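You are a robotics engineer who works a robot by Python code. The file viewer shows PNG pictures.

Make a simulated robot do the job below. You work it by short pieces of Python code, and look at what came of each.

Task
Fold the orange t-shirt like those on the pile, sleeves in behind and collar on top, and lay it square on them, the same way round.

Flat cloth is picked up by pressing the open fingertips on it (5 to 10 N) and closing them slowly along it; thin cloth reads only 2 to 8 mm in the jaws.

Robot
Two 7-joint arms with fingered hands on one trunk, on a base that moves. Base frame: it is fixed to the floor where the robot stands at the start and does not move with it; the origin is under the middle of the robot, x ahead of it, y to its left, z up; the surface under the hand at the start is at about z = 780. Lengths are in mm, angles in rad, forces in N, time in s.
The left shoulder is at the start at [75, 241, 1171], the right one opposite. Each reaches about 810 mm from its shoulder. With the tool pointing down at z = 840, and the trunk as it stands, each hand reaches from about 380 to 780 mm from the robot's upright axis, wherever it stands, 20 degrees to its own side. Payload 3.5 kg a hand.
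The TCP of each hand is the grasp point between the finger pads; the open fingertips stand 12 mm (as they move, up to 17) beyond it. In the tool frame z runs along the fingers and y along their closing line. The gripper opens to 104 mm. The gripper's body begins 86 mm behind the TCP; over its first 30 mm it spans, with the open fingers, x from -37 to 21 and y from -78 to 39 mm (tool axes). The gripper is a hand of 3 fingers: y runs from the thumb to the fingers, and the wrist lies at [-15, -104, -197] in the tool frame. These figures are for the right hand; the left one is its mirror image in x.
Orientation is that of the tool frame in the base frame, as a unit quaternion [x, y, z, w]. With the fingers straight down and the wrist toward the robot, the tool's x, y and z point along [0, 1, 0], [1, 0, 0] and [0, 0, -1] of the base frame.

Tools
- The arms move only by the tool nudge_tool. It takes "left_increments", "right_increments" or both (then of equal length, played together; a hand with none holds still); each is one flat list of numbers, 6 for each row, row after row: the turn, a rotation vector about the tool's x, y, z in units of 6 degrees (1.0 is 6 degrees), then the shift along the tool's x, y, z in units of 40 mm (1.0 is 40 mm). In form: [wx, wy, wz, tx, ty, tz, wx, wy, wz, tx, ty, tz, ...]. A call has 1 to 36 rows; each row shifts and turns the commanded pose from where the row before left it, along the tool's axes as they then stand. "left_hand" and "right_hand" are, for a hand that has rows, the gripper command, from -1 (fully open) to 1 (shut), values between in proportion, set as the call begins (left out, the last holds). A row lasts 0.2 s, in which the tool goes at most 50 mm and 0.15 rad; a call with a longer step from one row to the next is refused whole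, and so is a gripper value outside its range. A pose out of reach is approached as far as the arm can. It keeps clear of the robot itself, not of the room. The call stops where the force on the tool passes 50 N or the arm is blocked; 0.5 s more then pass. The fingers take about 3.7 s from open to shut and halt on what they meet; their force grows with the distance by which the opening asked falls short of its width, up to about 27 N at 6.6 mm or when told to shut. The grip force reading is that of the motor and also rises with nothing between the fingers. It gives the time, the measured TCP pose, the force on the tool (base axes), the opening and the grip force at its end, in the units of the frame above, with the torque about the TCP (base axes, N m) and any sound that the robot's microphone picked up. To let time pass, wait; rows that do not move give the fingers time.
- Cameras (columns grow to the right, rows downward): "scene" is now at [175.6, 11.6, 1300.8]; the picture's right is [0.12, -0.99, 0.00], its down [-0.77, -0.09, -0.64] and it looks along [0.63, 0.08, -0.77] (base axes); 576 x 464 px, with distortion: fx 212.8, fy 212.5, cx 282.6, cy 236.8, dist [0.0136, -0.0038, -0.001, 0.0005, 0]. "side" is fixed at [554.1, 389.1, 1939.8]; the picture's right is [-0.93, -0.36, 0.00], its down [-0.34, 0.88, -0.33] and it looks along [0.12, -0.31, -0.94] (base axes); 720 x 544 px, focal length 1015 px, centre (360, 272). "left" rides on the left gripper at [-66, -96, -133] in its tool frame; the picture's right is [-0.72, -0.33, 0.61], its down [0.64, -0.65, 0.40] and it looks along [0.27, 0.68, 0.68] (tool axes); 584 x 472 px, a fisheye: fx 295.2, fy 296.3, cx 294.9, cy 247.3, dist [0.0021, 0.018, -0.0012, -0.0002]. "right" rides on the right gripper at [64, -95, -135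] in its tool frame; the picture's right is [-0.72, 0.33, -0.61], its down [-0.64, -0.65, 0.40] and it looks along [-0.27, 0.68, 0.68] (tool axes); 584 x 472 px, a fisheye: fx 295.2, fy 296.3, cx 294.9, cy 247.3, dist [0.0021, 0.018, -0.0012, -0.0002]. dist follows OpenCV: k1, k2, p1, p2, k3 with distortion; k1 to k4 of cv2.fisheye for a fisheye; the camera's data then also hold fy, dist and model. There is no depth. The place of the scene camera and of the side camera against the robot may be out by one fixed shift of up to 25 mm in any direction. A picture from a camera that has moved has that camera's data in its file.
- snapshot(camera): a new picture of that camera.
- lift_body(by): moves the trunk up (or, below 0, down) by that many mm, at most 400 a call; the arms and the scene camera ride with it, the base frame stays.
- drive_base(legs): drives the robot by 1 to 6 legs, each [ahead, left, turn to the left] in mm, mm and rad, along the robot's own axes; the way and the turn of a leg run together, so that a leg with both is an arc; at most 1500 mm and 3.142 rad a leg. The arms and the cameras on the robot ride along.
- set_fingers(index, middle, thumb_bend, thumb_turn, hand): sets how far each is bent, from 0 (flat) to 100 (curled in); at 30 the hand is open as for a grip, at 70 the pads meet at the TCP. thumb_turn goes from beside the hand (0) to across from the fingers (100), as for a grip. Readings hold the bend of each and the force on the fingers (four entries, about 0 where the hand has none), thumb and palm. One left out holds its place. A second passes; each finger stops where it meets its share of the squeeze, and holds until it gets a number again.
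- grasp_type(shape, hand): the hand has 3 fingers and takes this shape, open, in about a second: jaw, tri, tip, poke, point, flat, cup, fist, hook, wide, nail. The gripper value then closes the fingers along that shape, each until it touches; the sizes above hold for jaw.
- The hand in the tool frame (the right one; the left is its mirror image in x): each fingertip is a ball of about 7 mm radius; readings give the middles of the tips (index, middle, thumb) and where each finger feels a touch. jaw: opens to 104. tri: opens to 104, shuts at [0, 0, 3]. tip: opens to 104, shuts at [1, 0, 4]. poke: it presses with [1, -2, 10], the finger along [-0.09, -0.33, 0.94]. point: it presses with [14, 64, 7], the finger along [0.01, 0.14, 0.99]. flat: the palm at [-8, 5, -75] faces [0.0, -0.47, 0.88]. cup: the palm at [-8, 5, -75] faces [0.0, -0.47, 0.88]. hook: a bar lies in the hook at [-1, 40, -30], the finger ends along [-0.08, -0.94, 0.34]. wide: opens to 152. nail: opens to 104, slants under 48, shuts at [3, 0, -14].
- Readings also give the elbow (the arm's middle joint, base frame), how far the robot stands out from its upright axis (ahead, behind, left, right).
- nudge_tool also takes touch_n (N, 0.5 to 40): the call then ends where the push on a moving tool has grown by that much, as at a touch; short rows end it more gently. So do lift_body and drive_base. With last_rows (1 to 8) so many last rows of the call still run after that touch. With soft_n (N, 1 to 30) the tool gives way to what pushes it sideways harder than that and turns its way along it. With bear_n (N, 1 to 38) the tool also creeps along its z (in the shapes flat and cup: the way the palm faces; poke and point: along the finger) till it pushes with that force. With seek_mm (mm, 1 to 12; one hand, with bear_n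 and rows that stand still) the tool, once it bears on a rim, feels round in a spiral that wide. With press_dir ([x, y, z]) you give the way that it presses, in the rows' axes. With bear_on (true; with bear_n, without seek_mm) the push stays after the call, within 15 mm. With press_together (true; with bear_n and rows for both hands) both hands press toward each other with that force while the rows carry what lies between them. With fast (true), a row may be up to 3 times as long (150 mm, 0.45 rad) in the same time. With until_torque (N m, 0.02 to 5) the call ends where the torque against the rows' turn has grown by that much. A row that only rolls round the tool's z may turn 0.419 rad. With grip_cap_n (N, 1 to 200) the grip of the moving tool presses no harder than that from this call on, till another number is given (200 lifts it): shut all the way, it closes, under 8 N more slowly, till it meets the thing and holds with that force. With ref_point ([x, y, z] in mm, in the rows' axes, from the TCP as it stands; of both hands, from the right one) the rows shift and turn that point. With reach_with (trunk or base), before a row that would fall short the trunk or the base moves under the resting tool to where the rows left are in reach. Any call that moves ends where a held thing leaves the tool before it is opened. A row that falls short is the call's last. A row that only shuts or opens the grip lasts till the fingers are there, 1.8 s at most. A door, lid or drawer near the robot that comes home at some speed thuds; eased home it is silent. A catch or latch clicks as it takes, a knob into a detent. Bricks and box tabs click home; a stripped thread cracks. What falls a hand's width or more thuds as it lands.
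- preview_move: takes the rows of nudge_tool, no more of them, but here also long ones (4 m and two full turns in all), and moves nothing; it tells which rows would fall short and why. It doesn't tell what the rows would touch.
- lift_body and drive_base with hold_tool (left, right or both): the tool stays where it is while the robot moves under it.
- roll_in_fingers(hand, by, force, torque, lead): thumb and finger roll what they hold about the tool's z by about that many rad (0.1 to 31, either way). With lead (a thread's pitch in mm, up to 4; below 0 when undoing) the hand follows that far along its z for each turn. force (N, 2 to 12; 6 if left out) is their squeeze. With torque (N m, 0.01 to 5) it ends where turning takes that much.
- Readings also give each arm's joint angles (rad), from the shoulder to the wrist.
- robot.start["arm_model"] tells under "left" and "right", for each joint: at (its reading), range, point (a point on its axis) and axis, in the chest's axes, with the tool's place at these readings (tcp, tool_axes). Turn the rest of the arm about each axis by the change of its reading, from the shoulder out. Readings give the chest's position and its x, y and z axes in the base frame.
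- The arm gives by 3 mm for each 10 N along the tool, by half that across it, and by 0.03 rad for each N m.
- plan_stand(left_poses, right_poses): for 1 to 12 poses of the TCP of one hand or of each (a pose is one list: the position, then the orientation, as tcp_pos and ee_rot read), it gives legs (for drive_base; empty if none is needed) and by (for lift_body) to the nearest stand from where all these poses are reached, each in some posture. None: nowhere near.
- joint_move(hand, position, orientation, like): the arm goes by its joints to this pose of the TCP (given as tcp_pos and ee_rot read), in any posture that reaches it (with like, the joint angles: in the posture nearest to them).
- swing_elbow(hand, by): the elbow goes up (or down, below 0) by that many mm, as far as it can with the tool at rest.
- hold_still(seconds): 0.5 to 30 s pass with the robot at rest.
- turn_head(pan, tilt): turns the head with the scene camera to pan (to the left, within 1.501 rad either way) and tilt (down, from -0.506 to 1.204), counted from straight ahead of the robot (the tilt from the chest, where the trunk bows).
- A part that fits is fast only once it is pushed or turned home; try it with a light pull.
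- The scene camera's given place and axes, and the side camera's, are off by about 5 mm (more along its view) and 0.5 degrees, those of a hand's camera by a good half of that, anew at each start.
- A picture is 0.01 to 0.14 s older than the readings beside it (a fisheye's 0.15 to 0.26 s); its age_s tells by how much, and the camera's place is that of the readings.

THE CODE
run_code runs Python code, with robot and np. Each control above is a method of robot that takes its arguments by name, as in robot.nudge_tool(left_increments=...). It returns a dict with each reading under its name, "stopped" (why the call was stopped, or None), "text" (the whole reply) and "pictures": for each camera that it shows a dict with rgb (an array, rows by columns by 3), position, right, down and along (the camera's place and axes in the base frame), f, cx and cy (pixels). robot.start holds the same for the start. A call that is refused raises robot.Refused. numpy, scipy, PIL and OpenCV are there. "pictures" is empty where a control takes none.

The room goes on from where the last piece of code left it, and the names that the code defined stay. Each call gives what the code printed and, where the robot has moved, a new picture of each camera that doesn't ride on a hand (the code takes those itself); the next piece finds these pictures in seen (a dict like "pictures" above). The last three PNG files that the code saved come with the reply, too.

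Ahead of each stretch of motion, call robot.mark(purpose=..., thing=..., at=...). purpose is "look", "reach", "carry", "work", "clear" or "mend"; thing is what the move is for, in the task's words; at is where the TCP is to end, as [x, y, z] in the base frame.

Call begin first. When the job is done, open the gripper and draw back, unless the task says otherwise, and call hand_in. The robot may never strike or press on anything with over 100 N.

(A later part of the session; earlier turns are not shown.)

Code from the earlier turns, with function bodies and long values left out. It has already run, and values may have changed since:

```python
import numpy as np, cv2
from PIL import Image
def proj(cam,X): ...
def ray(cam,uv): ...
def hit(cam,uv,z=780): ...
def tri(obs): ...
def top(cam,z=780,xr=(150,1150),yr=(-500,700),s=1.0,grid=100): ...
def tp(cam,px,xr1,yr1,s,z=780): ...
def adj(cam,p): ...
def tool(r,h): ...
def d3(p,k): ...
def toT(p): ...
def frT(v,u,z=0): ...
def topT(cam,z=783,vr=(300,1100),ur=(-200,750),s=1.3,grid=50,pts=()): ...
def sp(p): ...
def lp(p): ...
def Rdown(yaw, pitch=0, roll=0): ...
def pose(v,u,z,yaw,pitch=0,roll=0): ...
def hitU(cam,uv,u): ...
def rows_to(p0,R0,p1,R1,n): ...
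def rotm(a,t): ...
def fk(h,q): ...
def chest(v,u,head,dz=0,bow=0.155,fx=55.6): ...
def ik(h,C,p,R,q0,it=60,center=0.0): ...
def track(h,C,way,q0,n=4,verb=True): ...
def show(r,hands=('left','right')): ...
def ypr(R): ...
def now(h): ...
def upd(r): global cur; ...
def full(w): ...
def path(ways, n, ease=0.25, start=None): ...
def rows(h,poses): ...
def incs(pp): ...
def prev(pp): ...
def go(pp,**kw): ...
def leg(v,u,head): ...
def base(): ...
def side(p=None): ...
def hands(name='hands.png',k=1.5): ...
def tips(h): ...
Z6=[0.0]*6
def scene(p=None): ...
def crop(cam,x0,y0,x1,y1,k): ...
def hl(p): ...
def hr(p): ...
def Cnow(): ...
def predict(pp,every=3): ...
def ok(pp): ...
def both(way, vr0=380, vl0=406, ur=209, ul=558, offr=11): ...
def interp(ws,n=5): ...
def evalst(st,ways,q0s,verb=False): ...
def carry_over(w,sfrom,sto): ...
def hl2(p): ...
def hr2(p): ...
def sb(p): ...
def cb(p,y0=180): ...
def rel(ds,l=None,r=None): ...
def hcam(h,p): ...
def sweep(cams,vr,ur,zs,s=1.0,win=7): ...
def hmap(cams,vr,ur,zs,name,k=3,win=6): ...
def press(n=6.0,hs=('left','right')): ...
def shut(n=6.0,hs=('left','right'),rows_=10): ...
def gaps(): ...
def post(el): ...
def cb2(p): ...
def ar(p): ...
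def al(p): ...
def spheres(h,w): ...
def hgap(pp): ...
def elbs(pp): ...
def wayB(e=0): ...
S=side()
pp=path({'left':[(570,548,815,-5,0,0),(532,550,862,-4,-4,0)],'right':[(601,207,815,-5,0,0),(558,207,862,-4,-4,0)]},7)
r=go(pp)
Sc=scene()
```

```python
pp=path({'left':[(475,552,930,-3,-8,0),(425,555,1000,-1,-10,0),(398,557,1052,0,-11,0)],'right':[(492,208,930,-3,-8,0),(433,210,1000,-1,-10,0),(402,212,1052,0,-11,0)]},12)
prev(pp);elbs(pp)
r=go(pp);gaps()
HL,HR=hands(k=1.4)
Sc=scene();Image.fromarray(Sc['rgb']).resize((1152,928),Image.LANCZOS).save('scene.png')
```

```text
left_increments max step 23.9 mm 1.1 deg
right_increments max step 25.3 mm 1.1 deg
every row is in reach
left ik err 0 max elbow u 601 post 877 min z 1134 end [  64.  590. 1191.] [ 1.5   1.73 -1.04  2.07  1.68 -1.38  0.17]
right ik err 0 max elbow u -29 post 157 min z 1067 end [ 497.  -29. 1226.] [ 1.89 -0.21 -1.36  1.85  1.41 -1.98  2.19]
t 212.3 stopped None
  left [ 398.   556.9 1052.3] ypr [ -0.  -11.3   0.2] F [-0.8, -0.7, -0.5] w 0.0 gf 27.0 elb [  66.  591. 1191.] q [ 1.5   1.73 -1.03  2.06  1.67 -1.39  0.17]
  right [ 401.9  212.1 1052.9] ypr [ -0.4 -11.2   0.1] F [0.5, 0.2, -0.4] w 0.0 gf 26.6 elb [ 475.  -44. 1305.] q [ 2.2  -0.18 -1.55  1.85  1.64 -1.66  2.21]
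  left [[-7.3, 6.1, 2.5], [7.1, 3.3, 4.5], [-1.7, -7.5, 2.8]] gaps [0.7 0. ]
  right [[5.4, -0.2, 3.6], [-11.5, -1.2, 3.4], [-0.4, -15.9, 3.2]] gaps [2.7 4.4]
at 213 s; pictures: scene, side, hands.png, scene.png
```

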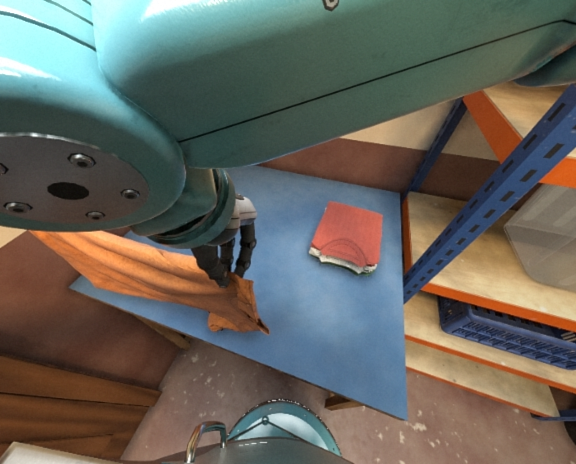

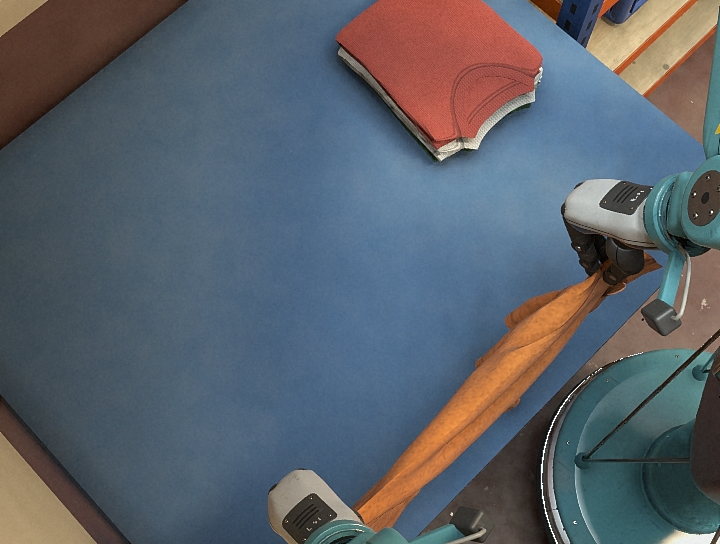

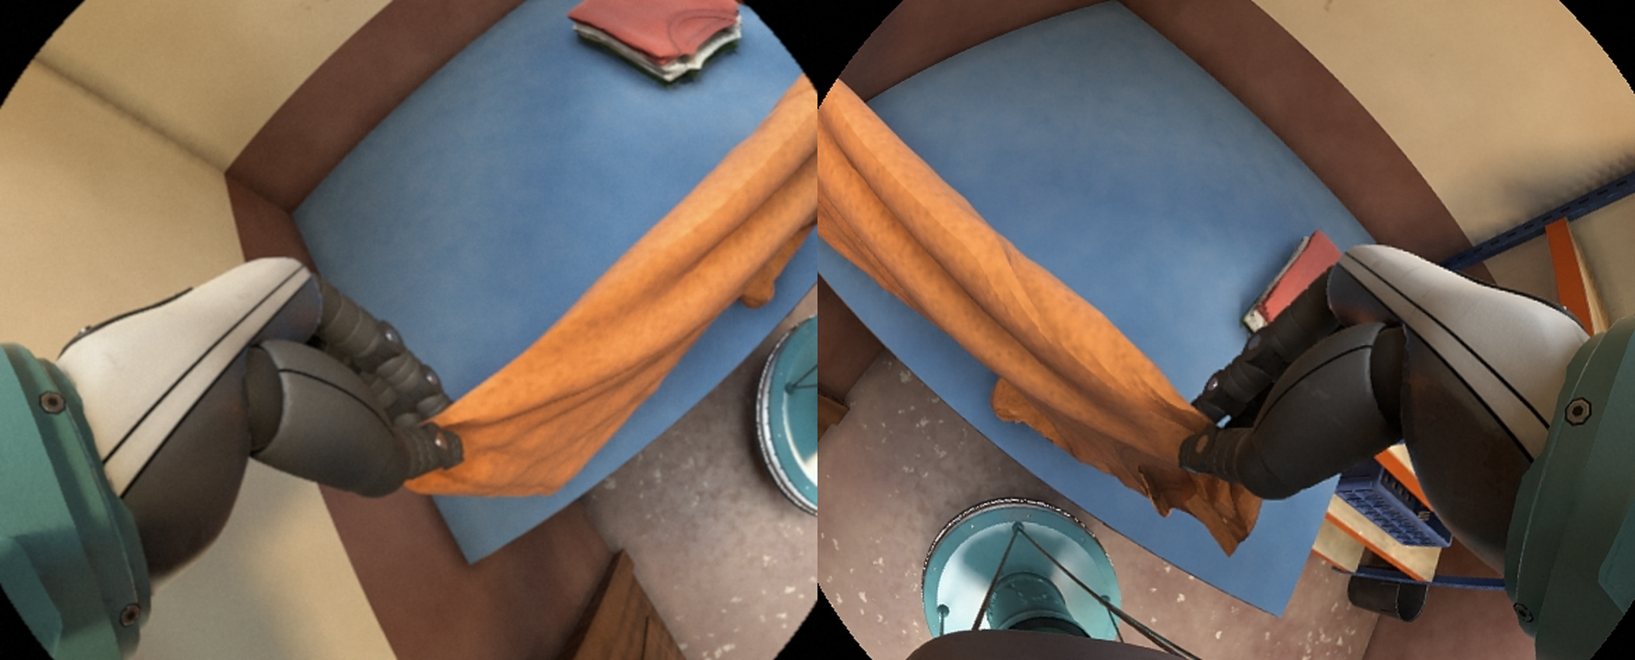

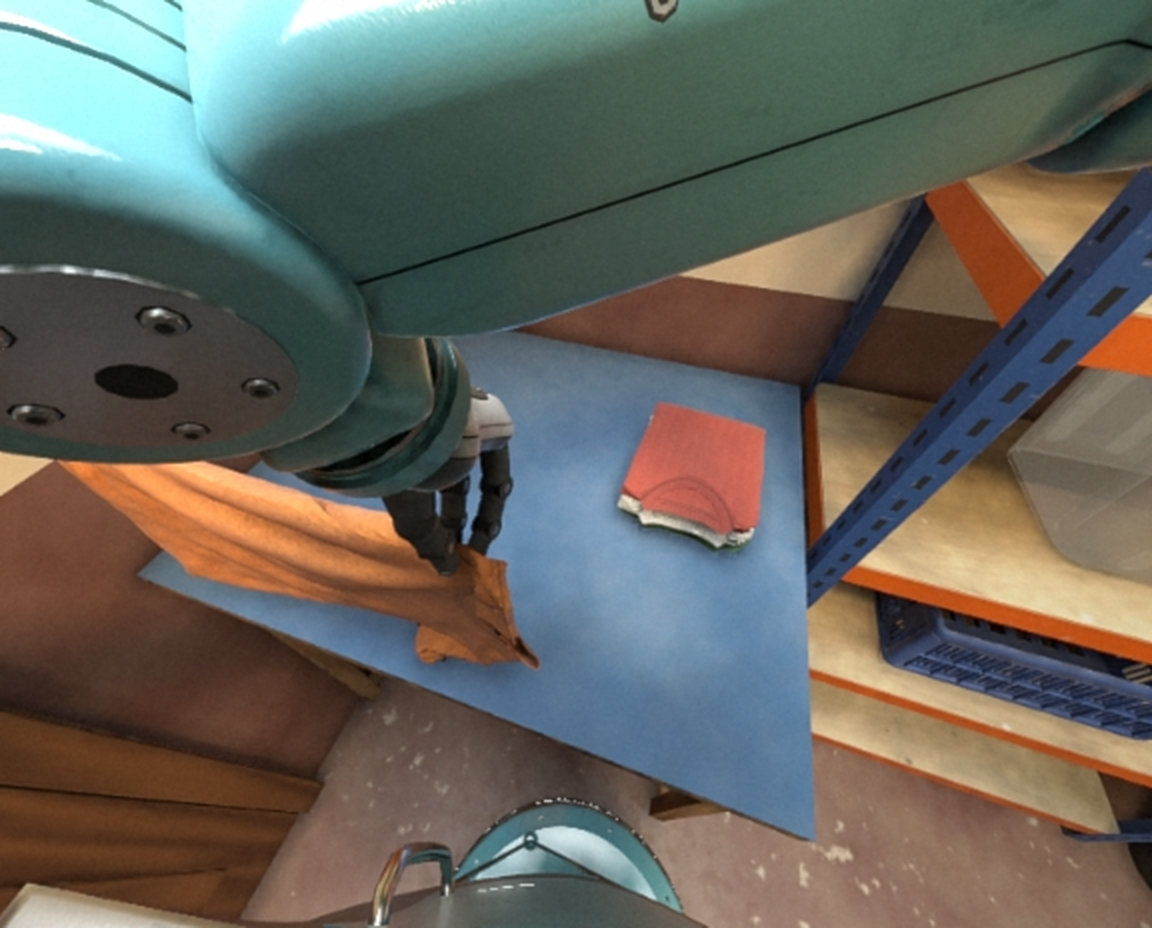

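```python
pp=path({'left':[(452,557,992,0,-13,0),(503,557,932,0,-16,0),(568,557,868,0,-19,0),(634,557,805,0,-22,0)],
         'right':[(456,212,992,0,-13,0),(507,212,932,0,-16,0),(572,212,868,0,-19,0),(638,212,805,0,-22,0)]},20,ease=0.2)
prev(pp);elbs(pp)
a={h:w[:12] for h,w in pp.items()};b={h:w[12:] for h,w in pp.items()}
r=go(pp);gaps()
HL,HR=hands(k=1.4);S=side()
Image.fromarray(topT(S,z=790,vr=(300,720),ur=(110,640),s=2.4)).save('top.png')
```

```text
left_increments max step 20.0 mm 0.8 deg
right_increments max step 20.0 mm 0.8 deg
every row is in reach
left ik err 0 max elbow u 601 post 710 min z 1084 end [ 345.  506. 1084.] [ 1.34  0.66 -1.27  0.74  1.37 -1.13 -0.16]
right ik err 0 max elbow u -43 post 146 min z 1120 end [ 504.  -43. 1120.] [ 1.59 -0.17 -1.94  0.88  1.41 -1.15  1.35]
t 221.4 stopped None
  left [634.6 556.2 805.6] ypr [ -0.  -21.7   0.1] F [-2.0, -0.5, 0.1] w 0.0 gf 26.8 elb [ 344.  507. 1084.] q [ 1.34  0.67 -1.26  0.75  1.36 -1.13 -0.15]
  right [638.2 213.3 805. ] ypr [  0.3 -22.1   0.1] F [-0.5, 0.0, 0.2] w 0.0 gf 26.7 elb [ 499.  -50. 1085.] q [ 1.43 -0.14 -1.61  0.87  1.09 -1.3   1.29]
  left [[-7.3, 6.1, 2.5], [7.1, 3.3, 4.5], [-1.7, -7.5, 2.8]] gaps [0.7 0. ]
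  right [[5.4, -0.2, 3.6], [-11.5, -1.2, 3.5], [-0.4, -15.9, 3.2]] gaps [2.7 4.4]
at 223 s; pictures: scene, side, hands.png, top.png
```

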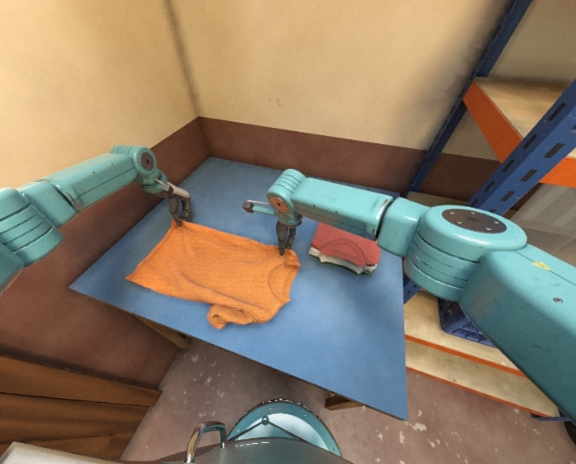

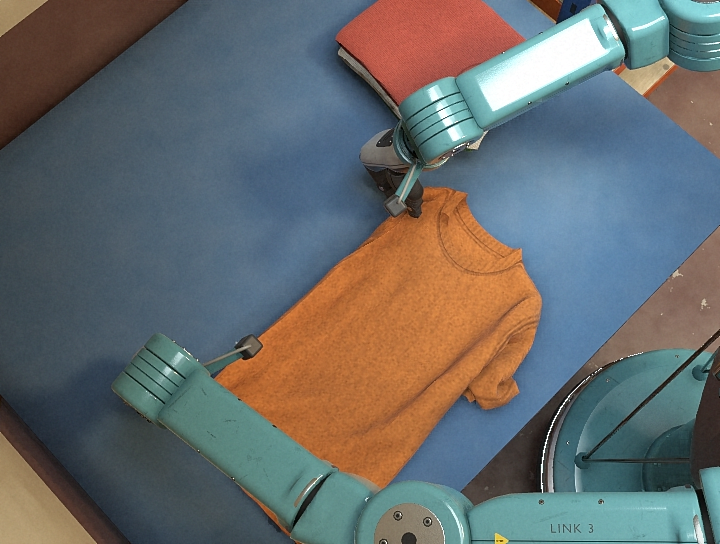

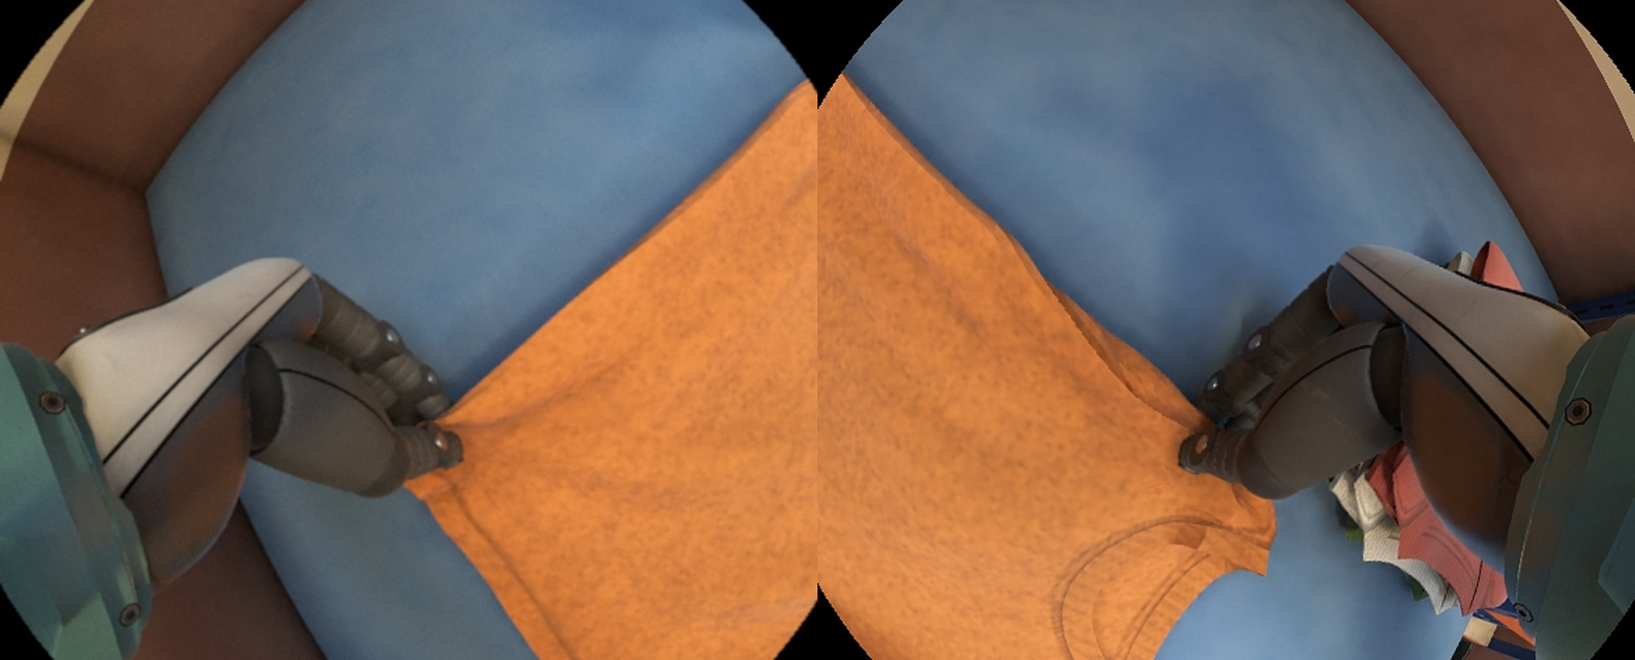

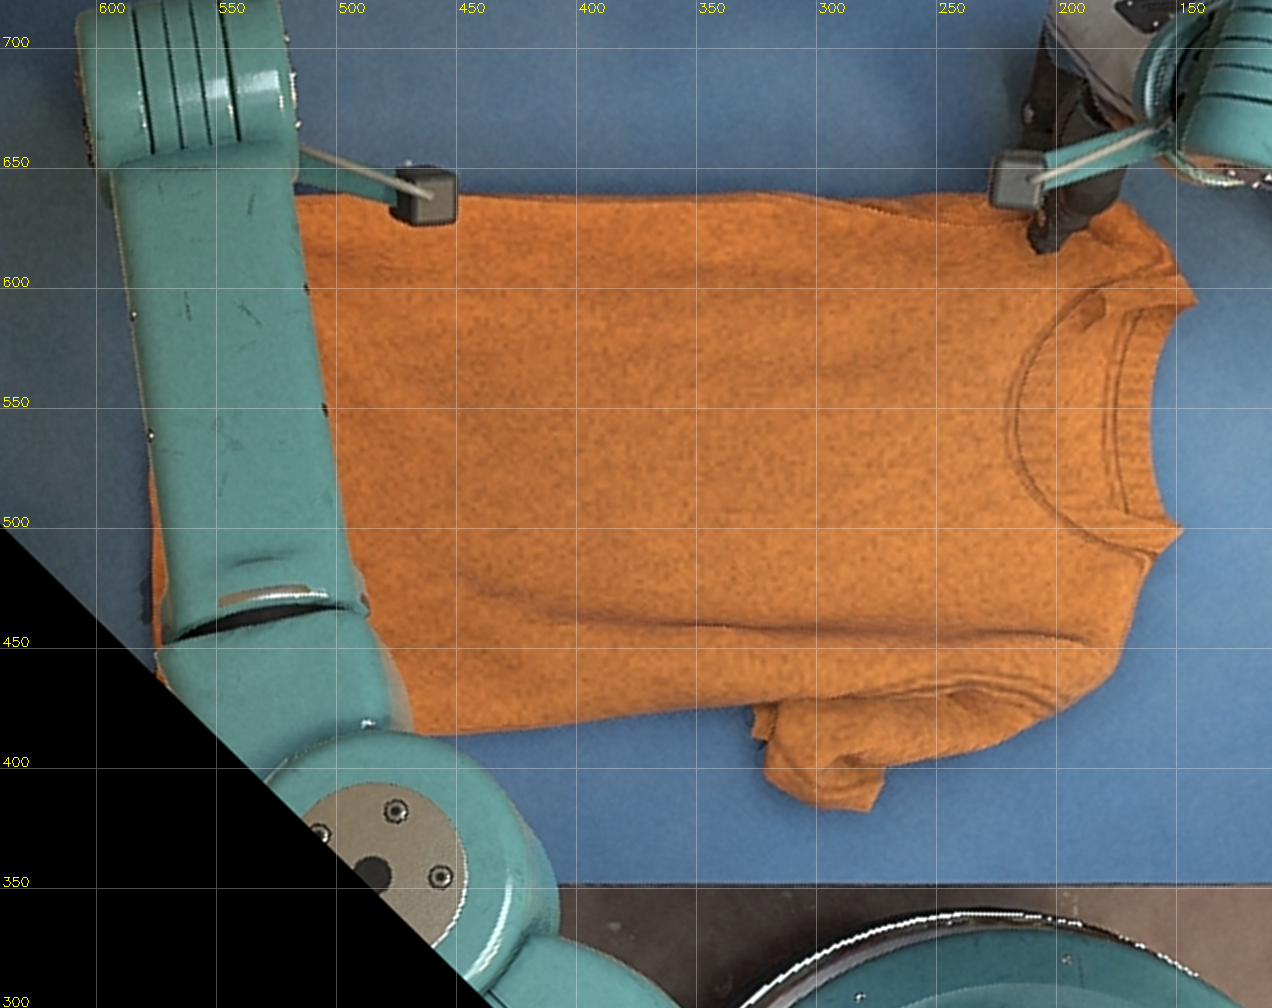

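```python
robot.mark(purpose='clear',thing='orange t-shirt',at=[float(x) for x in frT(630,213,860)])
r=upd(robot.nudge_tool(left_increments=Z6*5,right_increments=Z6*5,left_hand=0.12,right_hand=0.12));show(r)
robot.mark(purpose='reach',thing='orange t-shirt',at=[float(x) for x in frT(455,210,796)])
pp=path({'left':[(630,557,850,0,-18,0),(540,556,890,0,-8,0),(452,553,880,0,0,0)],
         'right':[(636,213,850,0,-18,0),(545,208,890,0,-8,0),(456,205,880,0,0,0)]},12)
prev(pp);elbs(pp)
r=go(pp)
HL,HR=hands(k=1.4);S=side()
Image.fromarray(topT(S,z=790,vr=(300,720),ur=(110,640),s=2.4)).save('top.png')
```

```text
t 224.6 stopped None
  left [634.5 556.3 805.5] ypr [ -0.  -21.7   0.1] F [-1.6, -0.1, 0.1] w 45.2 gf 0.0 elb [ 344.  508. 1084.] q [ 1.34  0.67 -1.26  0.76  1.36 -1.13 -0.15]
  right [638.4 213.1 805. ] ypr [  0.1 -22.1  -0.1] F [-0.4, 0.0, -0.1] w 45.6 gf 0.1 elb [ 499.  -50. 1085.] q [ 1.43 -0.14 -1.61  0.87  1.09 -1.3   1.29]
left_increments max step 28.2 mm 2.5 deg
right_increments max step 29.0 mm 2.4 deg
every row is in reach
left ik err 0 max elbow u 600 post 719 min z 1087 end [  88.  596. 1178.] [ 1.08  1.66 -1.3   2.05  1.21 -0.59  0.37]
right ik err 0 max elbow u -43 post 139 min z 1089 end [ 503.  -43. 1112.] [ 1.54 -0.16 -1.76  1.86  0.84 -1.87  2.2 ]
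t 227.5 stopped None
  left [452.5 552.7 880.5] ypr [-0.1 -0.4 -0.3] F [0.0, -0.1, 0.2] w 45.2 gf 0.0 elb [  89.  596. 1177.] q [ 1.09  1.66 -1.3   2.04  1.24 -0.61  0.35]
  right [456.1 205.6 879.5] ypr [ 0.  -0.1  0.2] F [1.0, -0.2, -0.2] w 45.6 gf 0.1 elb [ 500.  -48. 1091.] q [ 1.46 -0.15 -1.71  1.86  0.76 -1.92  2.14]
at 228 s; pictures: scene, side, hands.png, top.png
```

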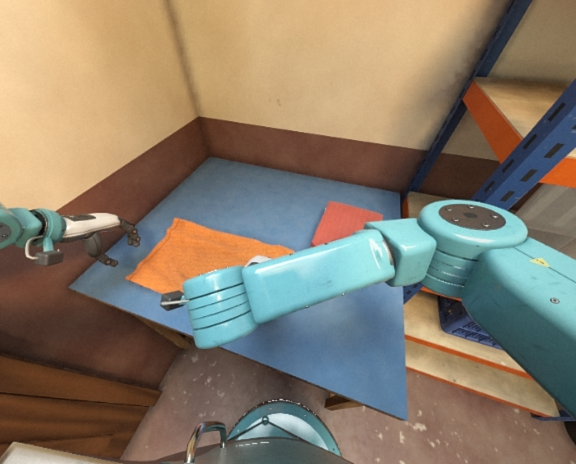

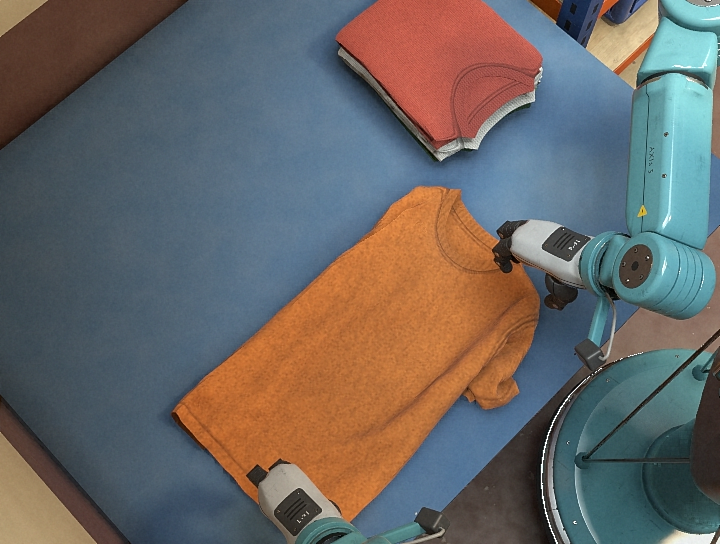

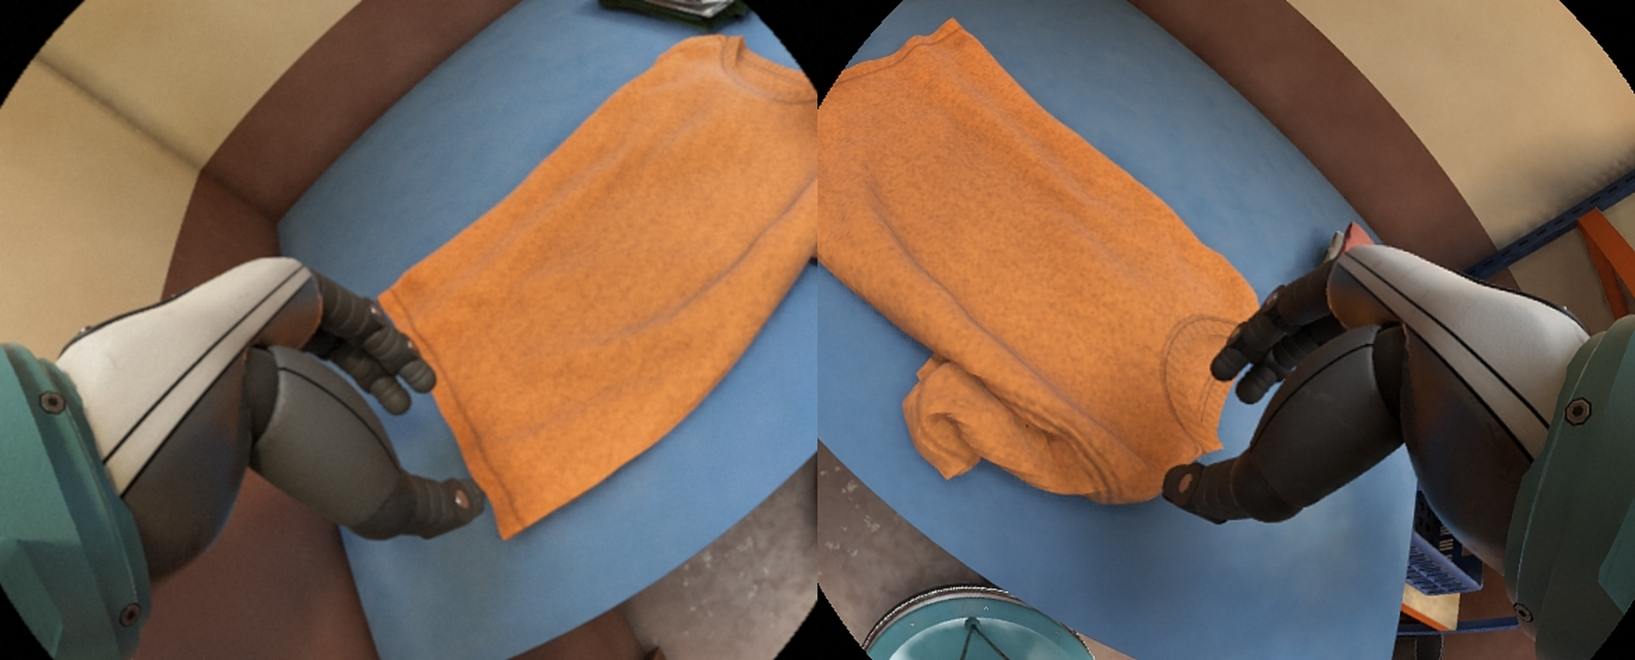

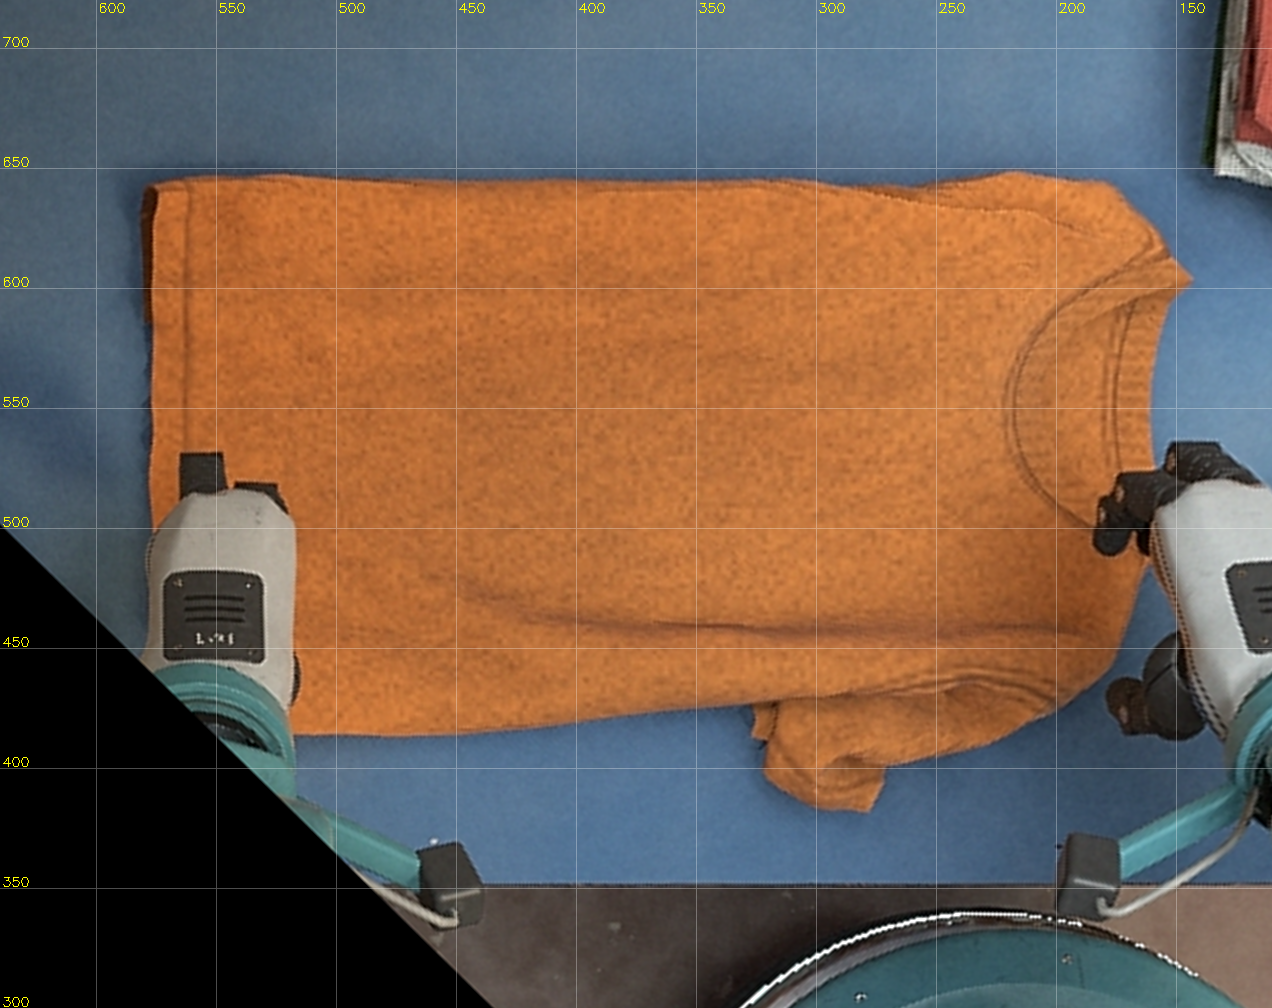

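```python
cl=hcam('left',HL);cr=hcam('right',HR)
a=topT(cl,z=788,vr=(360,680),ur=(320,620),s=2.8,grid=50)
b=topT(cr,z=790,vr=(360,680),ur=(120,420),s=2.8,grid=50)
Image.fromarray(np.hstack([a,b])).save('top.png')
H,Q=hmap([S,cr],(370,660),(140,400),np.arange(778,830,1.5),'h.png')
```

```text
at 228 s; pictures: top.png, h.png
```

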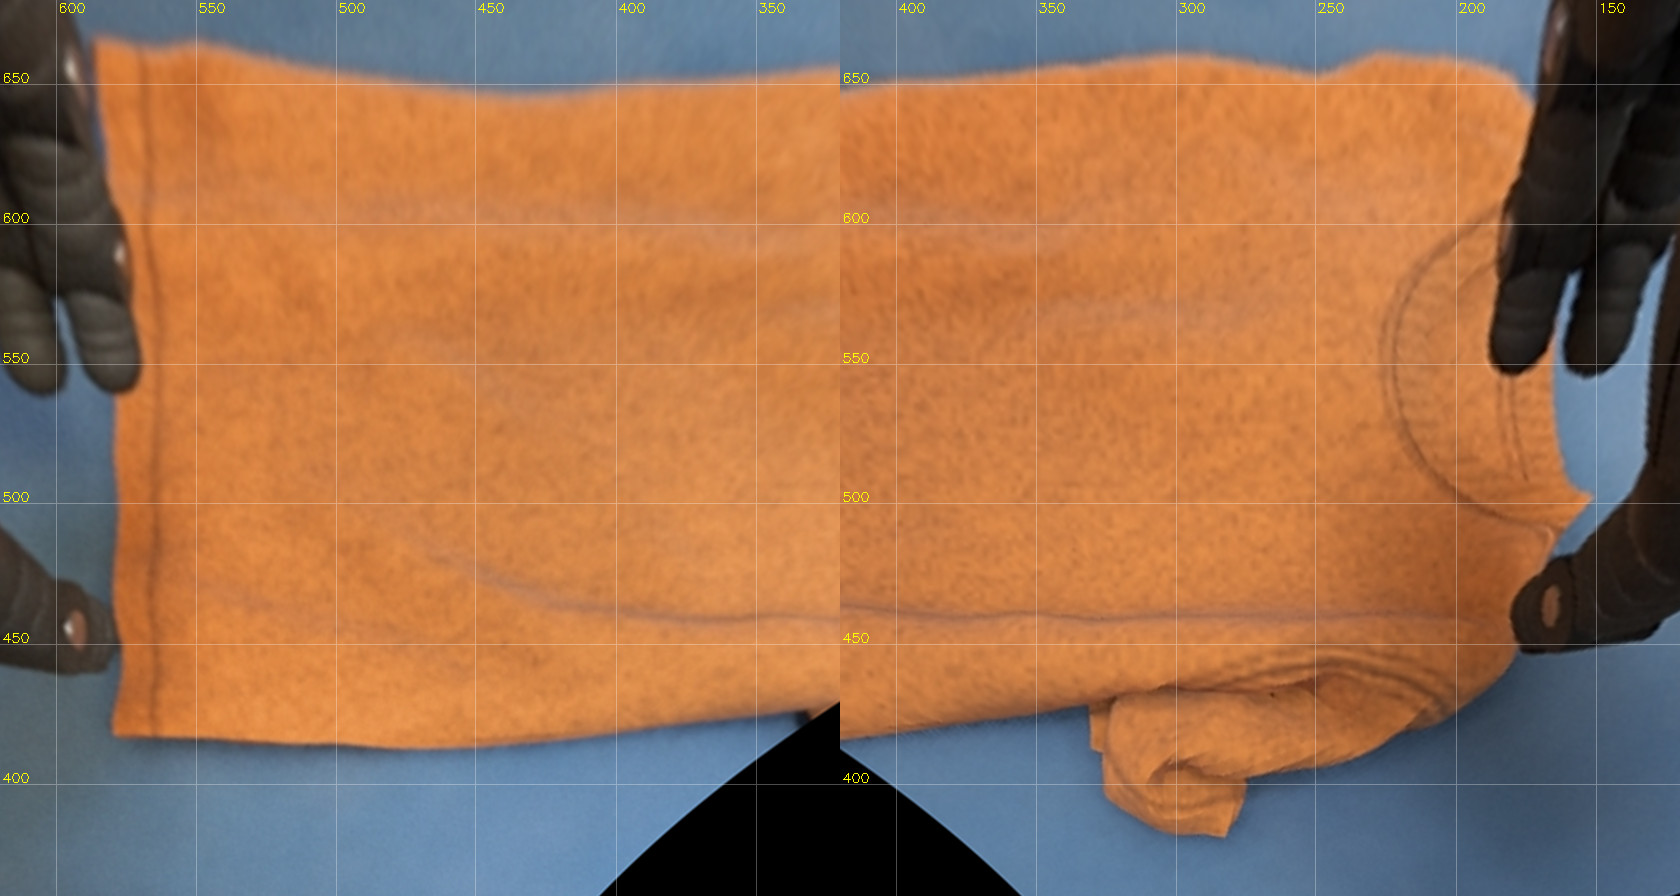

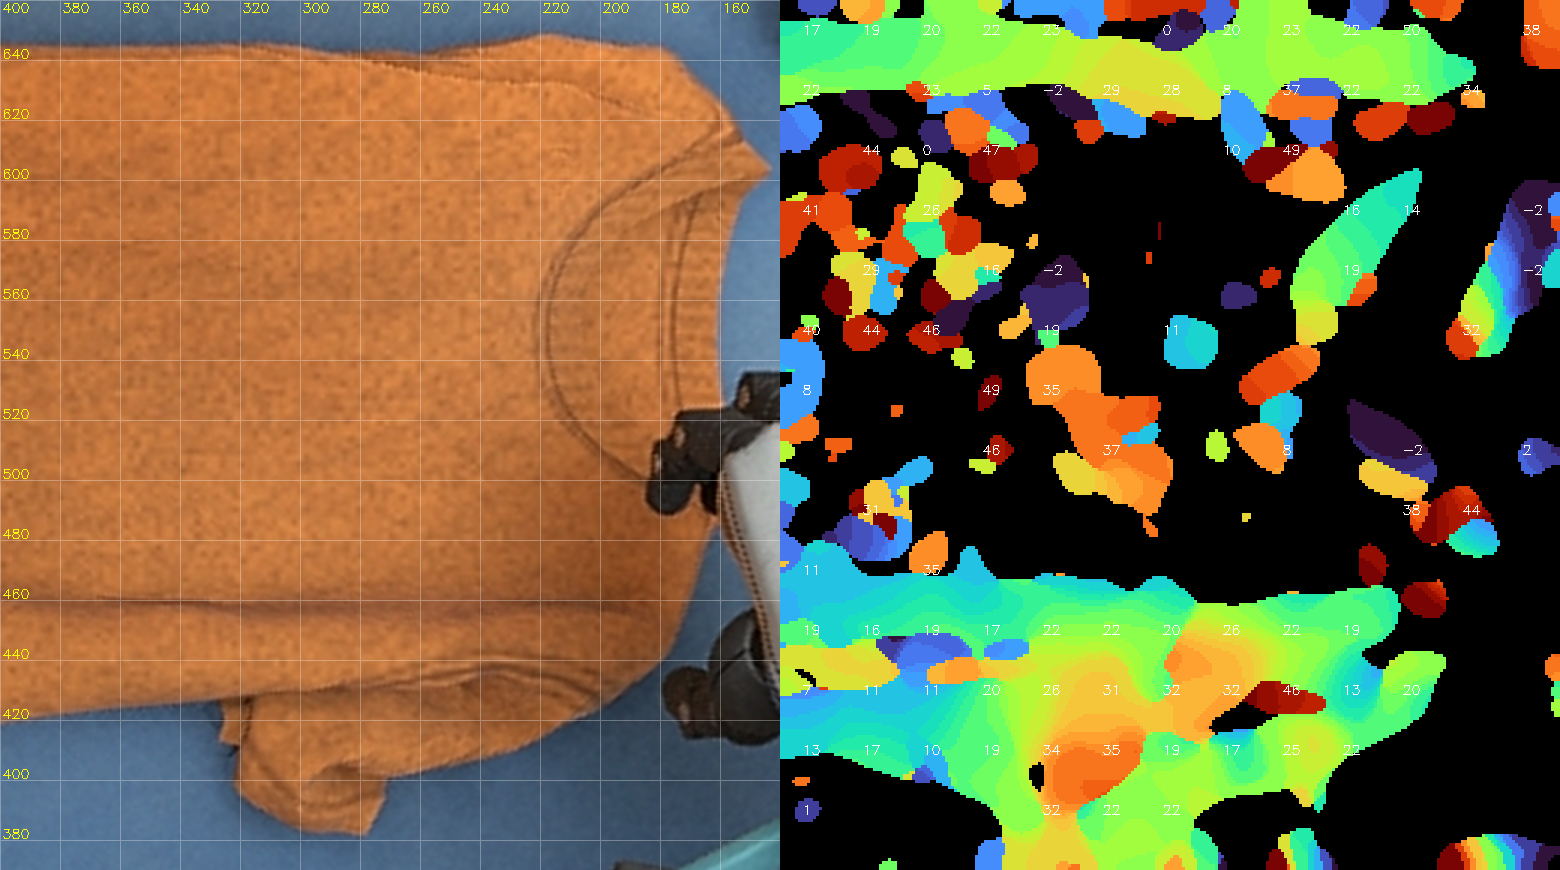

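```python
pp=path({'left':[(468,553,835,0,0,0),(472,553,795,0,0,0)],'right':[(462,208,835,0,0,0),(463,208,796,0,0,0)]},7)
r=go(pp)
press(6.5)
HL,HR=hands(k=1.4)
```

```text
t 229.4 stopped None
  left [472.9 553.6 795.3] ypr [ 0.4  0.4 -0.1] F [-0.2, 0.4, 0.4] w 45.2 gf 0.1 elb [ 129.  599. 1136.] q [ 0.98  1.48 -1.4   1.86  0.96 -0.44  0.53]
  right [463.2 207.8 796.1] ypr [ 0.   0.4 -0.2] F [-0.1, 0.4, 1.1] w 45.6 gf 0.1 elb [457. -68. 993.] q [ 1.09 -0.11 -1.67  1.7   0.33 -1.89  1.9 ]
t 233.0 stopped None
  left [473.8 553.2 793.1] ypr [ 0.4  0.8 -0.1] F [0.8, 0.1, 7.6] w 35.0 gf 0.5 elb [ 130.  599. 1135.] q [ 0.98  1.47 -1.4   1.85  0.95 -0.43  0.54]
  right [463.3 208.2 793.5] ypr [0.  0.6 0. ] F [0.6, 0.8, 6.5] w 46.2 gf 0.0 elb [456. -68. 991.] q [ 1.09 -0.11 -1.68  1.7   0.32 -1.88  1.9 ]
at 233 s; pictures: scene, side, hands.png
```

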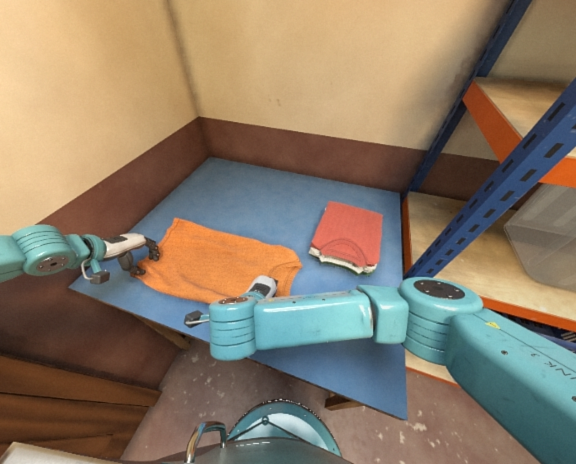

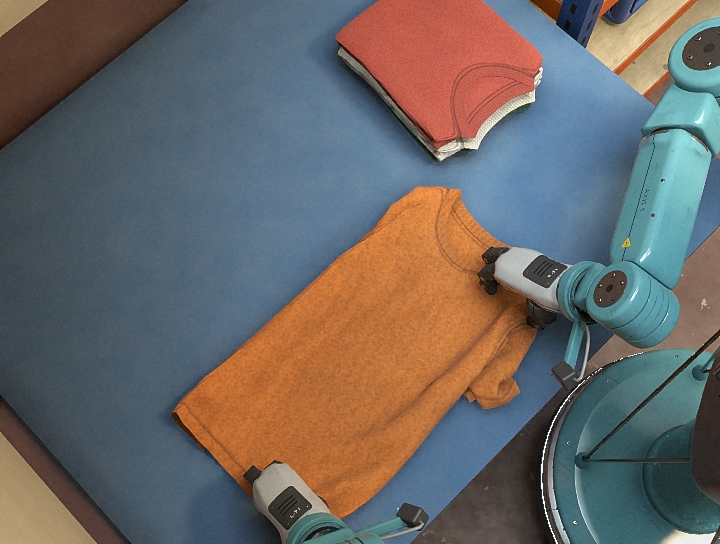

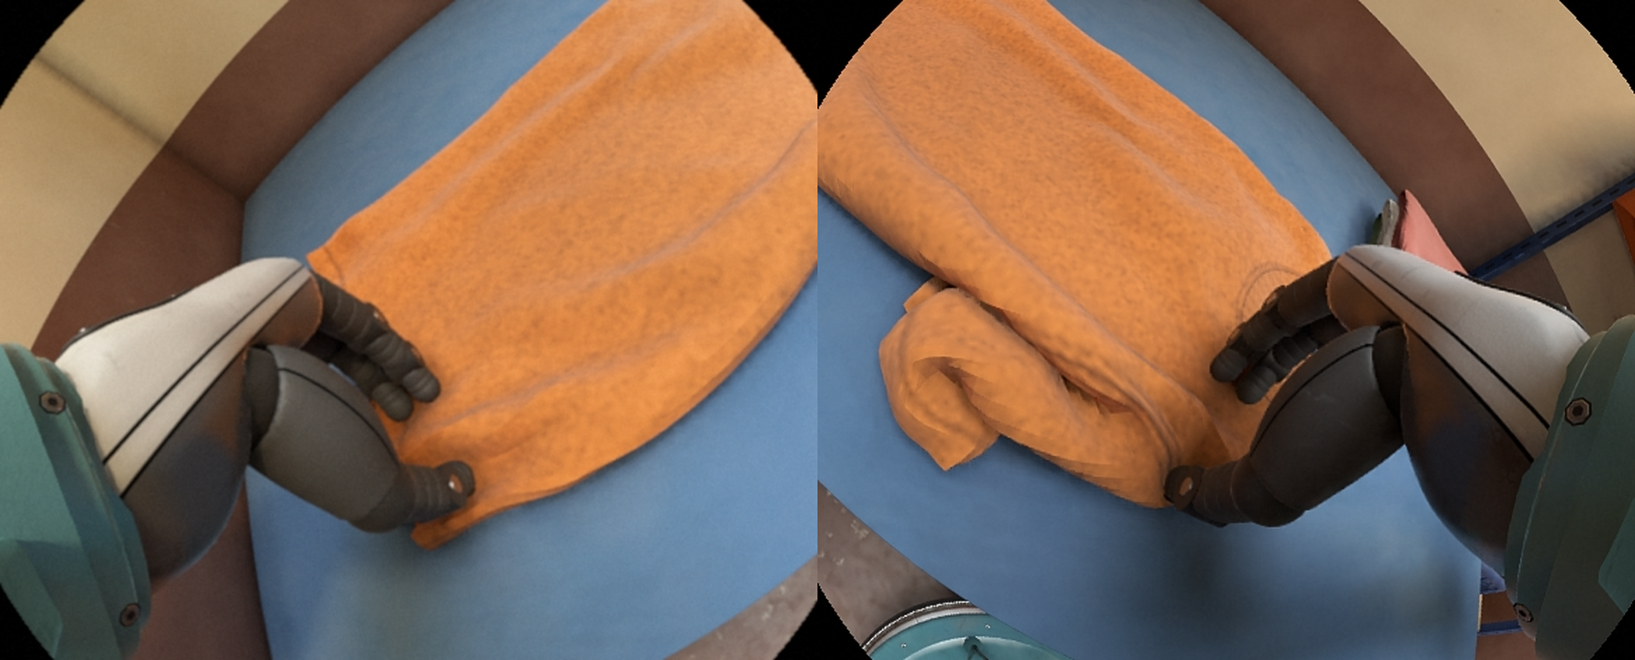

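```python
def shiftshut(dl,dr,n=6.5,k=8,rest=3):
    def mk(d): return Z6+sum([[0,0,0,0,d/k/40,0] for _ in range(k)],[])+Z6*rest
    r=upd(robot.nudge_tool(left_increments=mk(dl),right_increments=mk(dr),bear_n=n,left_hand=1,right_hand=1));show(r);gaps();return r
r=shiftshut(14,19)
HL,HR=hands(k=1.4)
```

```text
t 237.8 stopped None
  left [485.8 553.4 793. ] ypr [0.3 0.3 0.2] F [-3.4, 1.7, 6.4] w 2.0 gf 26.7 elb [ 141.  598. 1128.] q [ 0.99  1.43 -1.39  1.81  0.99 -0.46  0.5 ]
  right [480.1 208.2 793.3] ypr [0.1 0.3 0.1] F [-4.2, 1.5, 6.9] w 0.0 gf 26.7 elb [461. -74. 995.] q [ 1.1  -0.09 -1.65  1.67  0.33 -1.84  1.86]
  left [[-6.4, 9.3, 4.0], [9.3, 6.2, 2.5], [-0.8, -2.6, 1.0]] gaps [-0.5 -0.5]
  right [[5.7, -2.1, 3.3], [-10.5, -0.7, 3.4], [0.4, -16.0, 2.8]] gaps [0.9 4.8]
at 238 s; pictures: scene, side, hands.png
```

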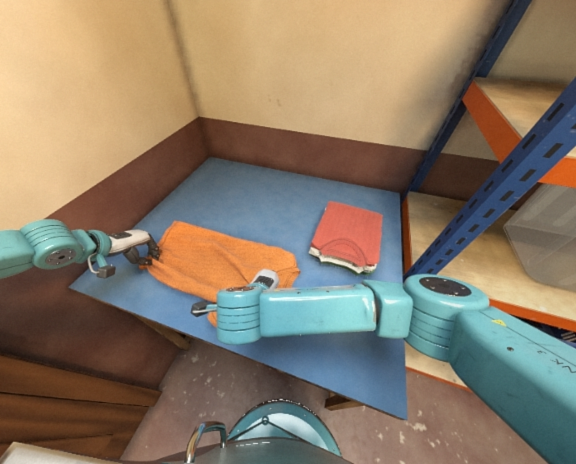

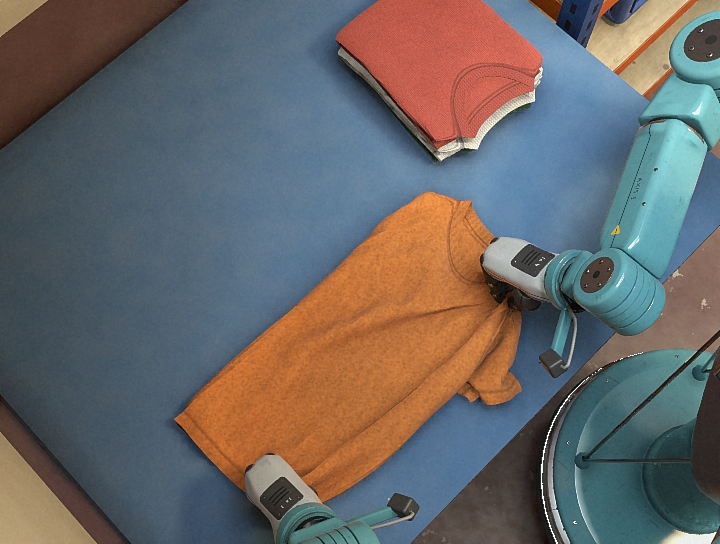

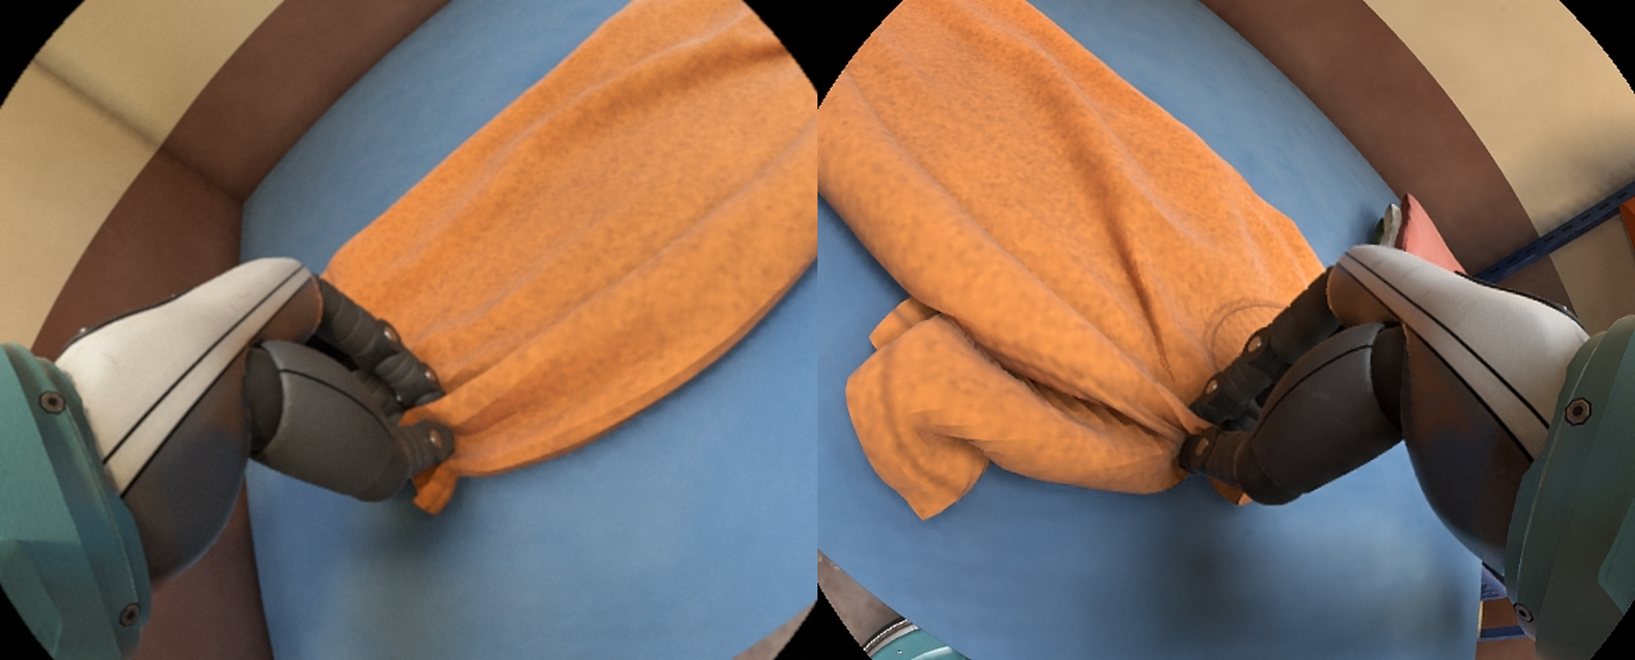

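```python
robot.mark(purpose='work',thing='orange t-shirt',at=[float(x) for x in frT(484,208,803)])
pp=path({'left':[(492,553,812,0,0,0),(520,555,848,0,3,0),(572,556,902,0,7,0),(624,556,946,0,10,0)],
         'right':[(487,208,812,0,0,0),(520,208,848,0,3,0),(576,207,902,0,7,0),(630,207,946,0,10,0)]},13)
prev(pp);elbs(pp)
r=go(pp);gaps()
HL,HR=hands(k=1.4)
Sc=scene();Image.fromarray(Sc['rgb'][130:370,80:340]).resize((260*5,240*5),Image.LANCZOS).save('scene.png')
```

```text
left_increments max step 19.8 mm 1.6 deg
right_increments max step 20.8 mm 1.6 deg
every row is in reach
left ik err 0 max elbow u 598 post 850 min z 1129 end [ 208.  590. 1129.] [ 1.31  1.22 -1.2   1.61  1.25 -0.75  0.25]
right ik err 0 max elbow u -74 post 146 min z 997 end [ 513.  -85. 1090.] [ 1.44 -0.02 -1.42  1.58  0.45 -1.8   1.58]
t 241.4 stopped None
  left [624.7 556.2 943.6] ypr [-0.2  9.8  0. ] F [-0.3, 0.4, -0.5] w 1.4 gf 26.7 elb [ 209.  591. 1127.] q [ 1.29  1.22 -1.18  1.61  1.25 -0.76  0.24]
  right [632.6 206.7 942.5] ypr [0.1 9.7 0. ] F [-0.6, 0.8, -0.4] w 0.0 gf 26.7 elb [ 517.  -87. 1097.] q [ 1.47 -0.01 -1.46  1.57  0.49 -1.77  1.61]
  left [[-6.4, 9.3, 4.0], [12.6, 6.5, 3.3], [0.1, -3.1, 0.8]] gaps [0.4 2. ]
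  right [[5.7, -2.1, 3.3], [-10.5, -0.7, 3.4], [-0.1, -15.3, 1.1]] gaps [0.6 4.1]
at 242 s; pictures: scene, side, hands.png, scene.png
```

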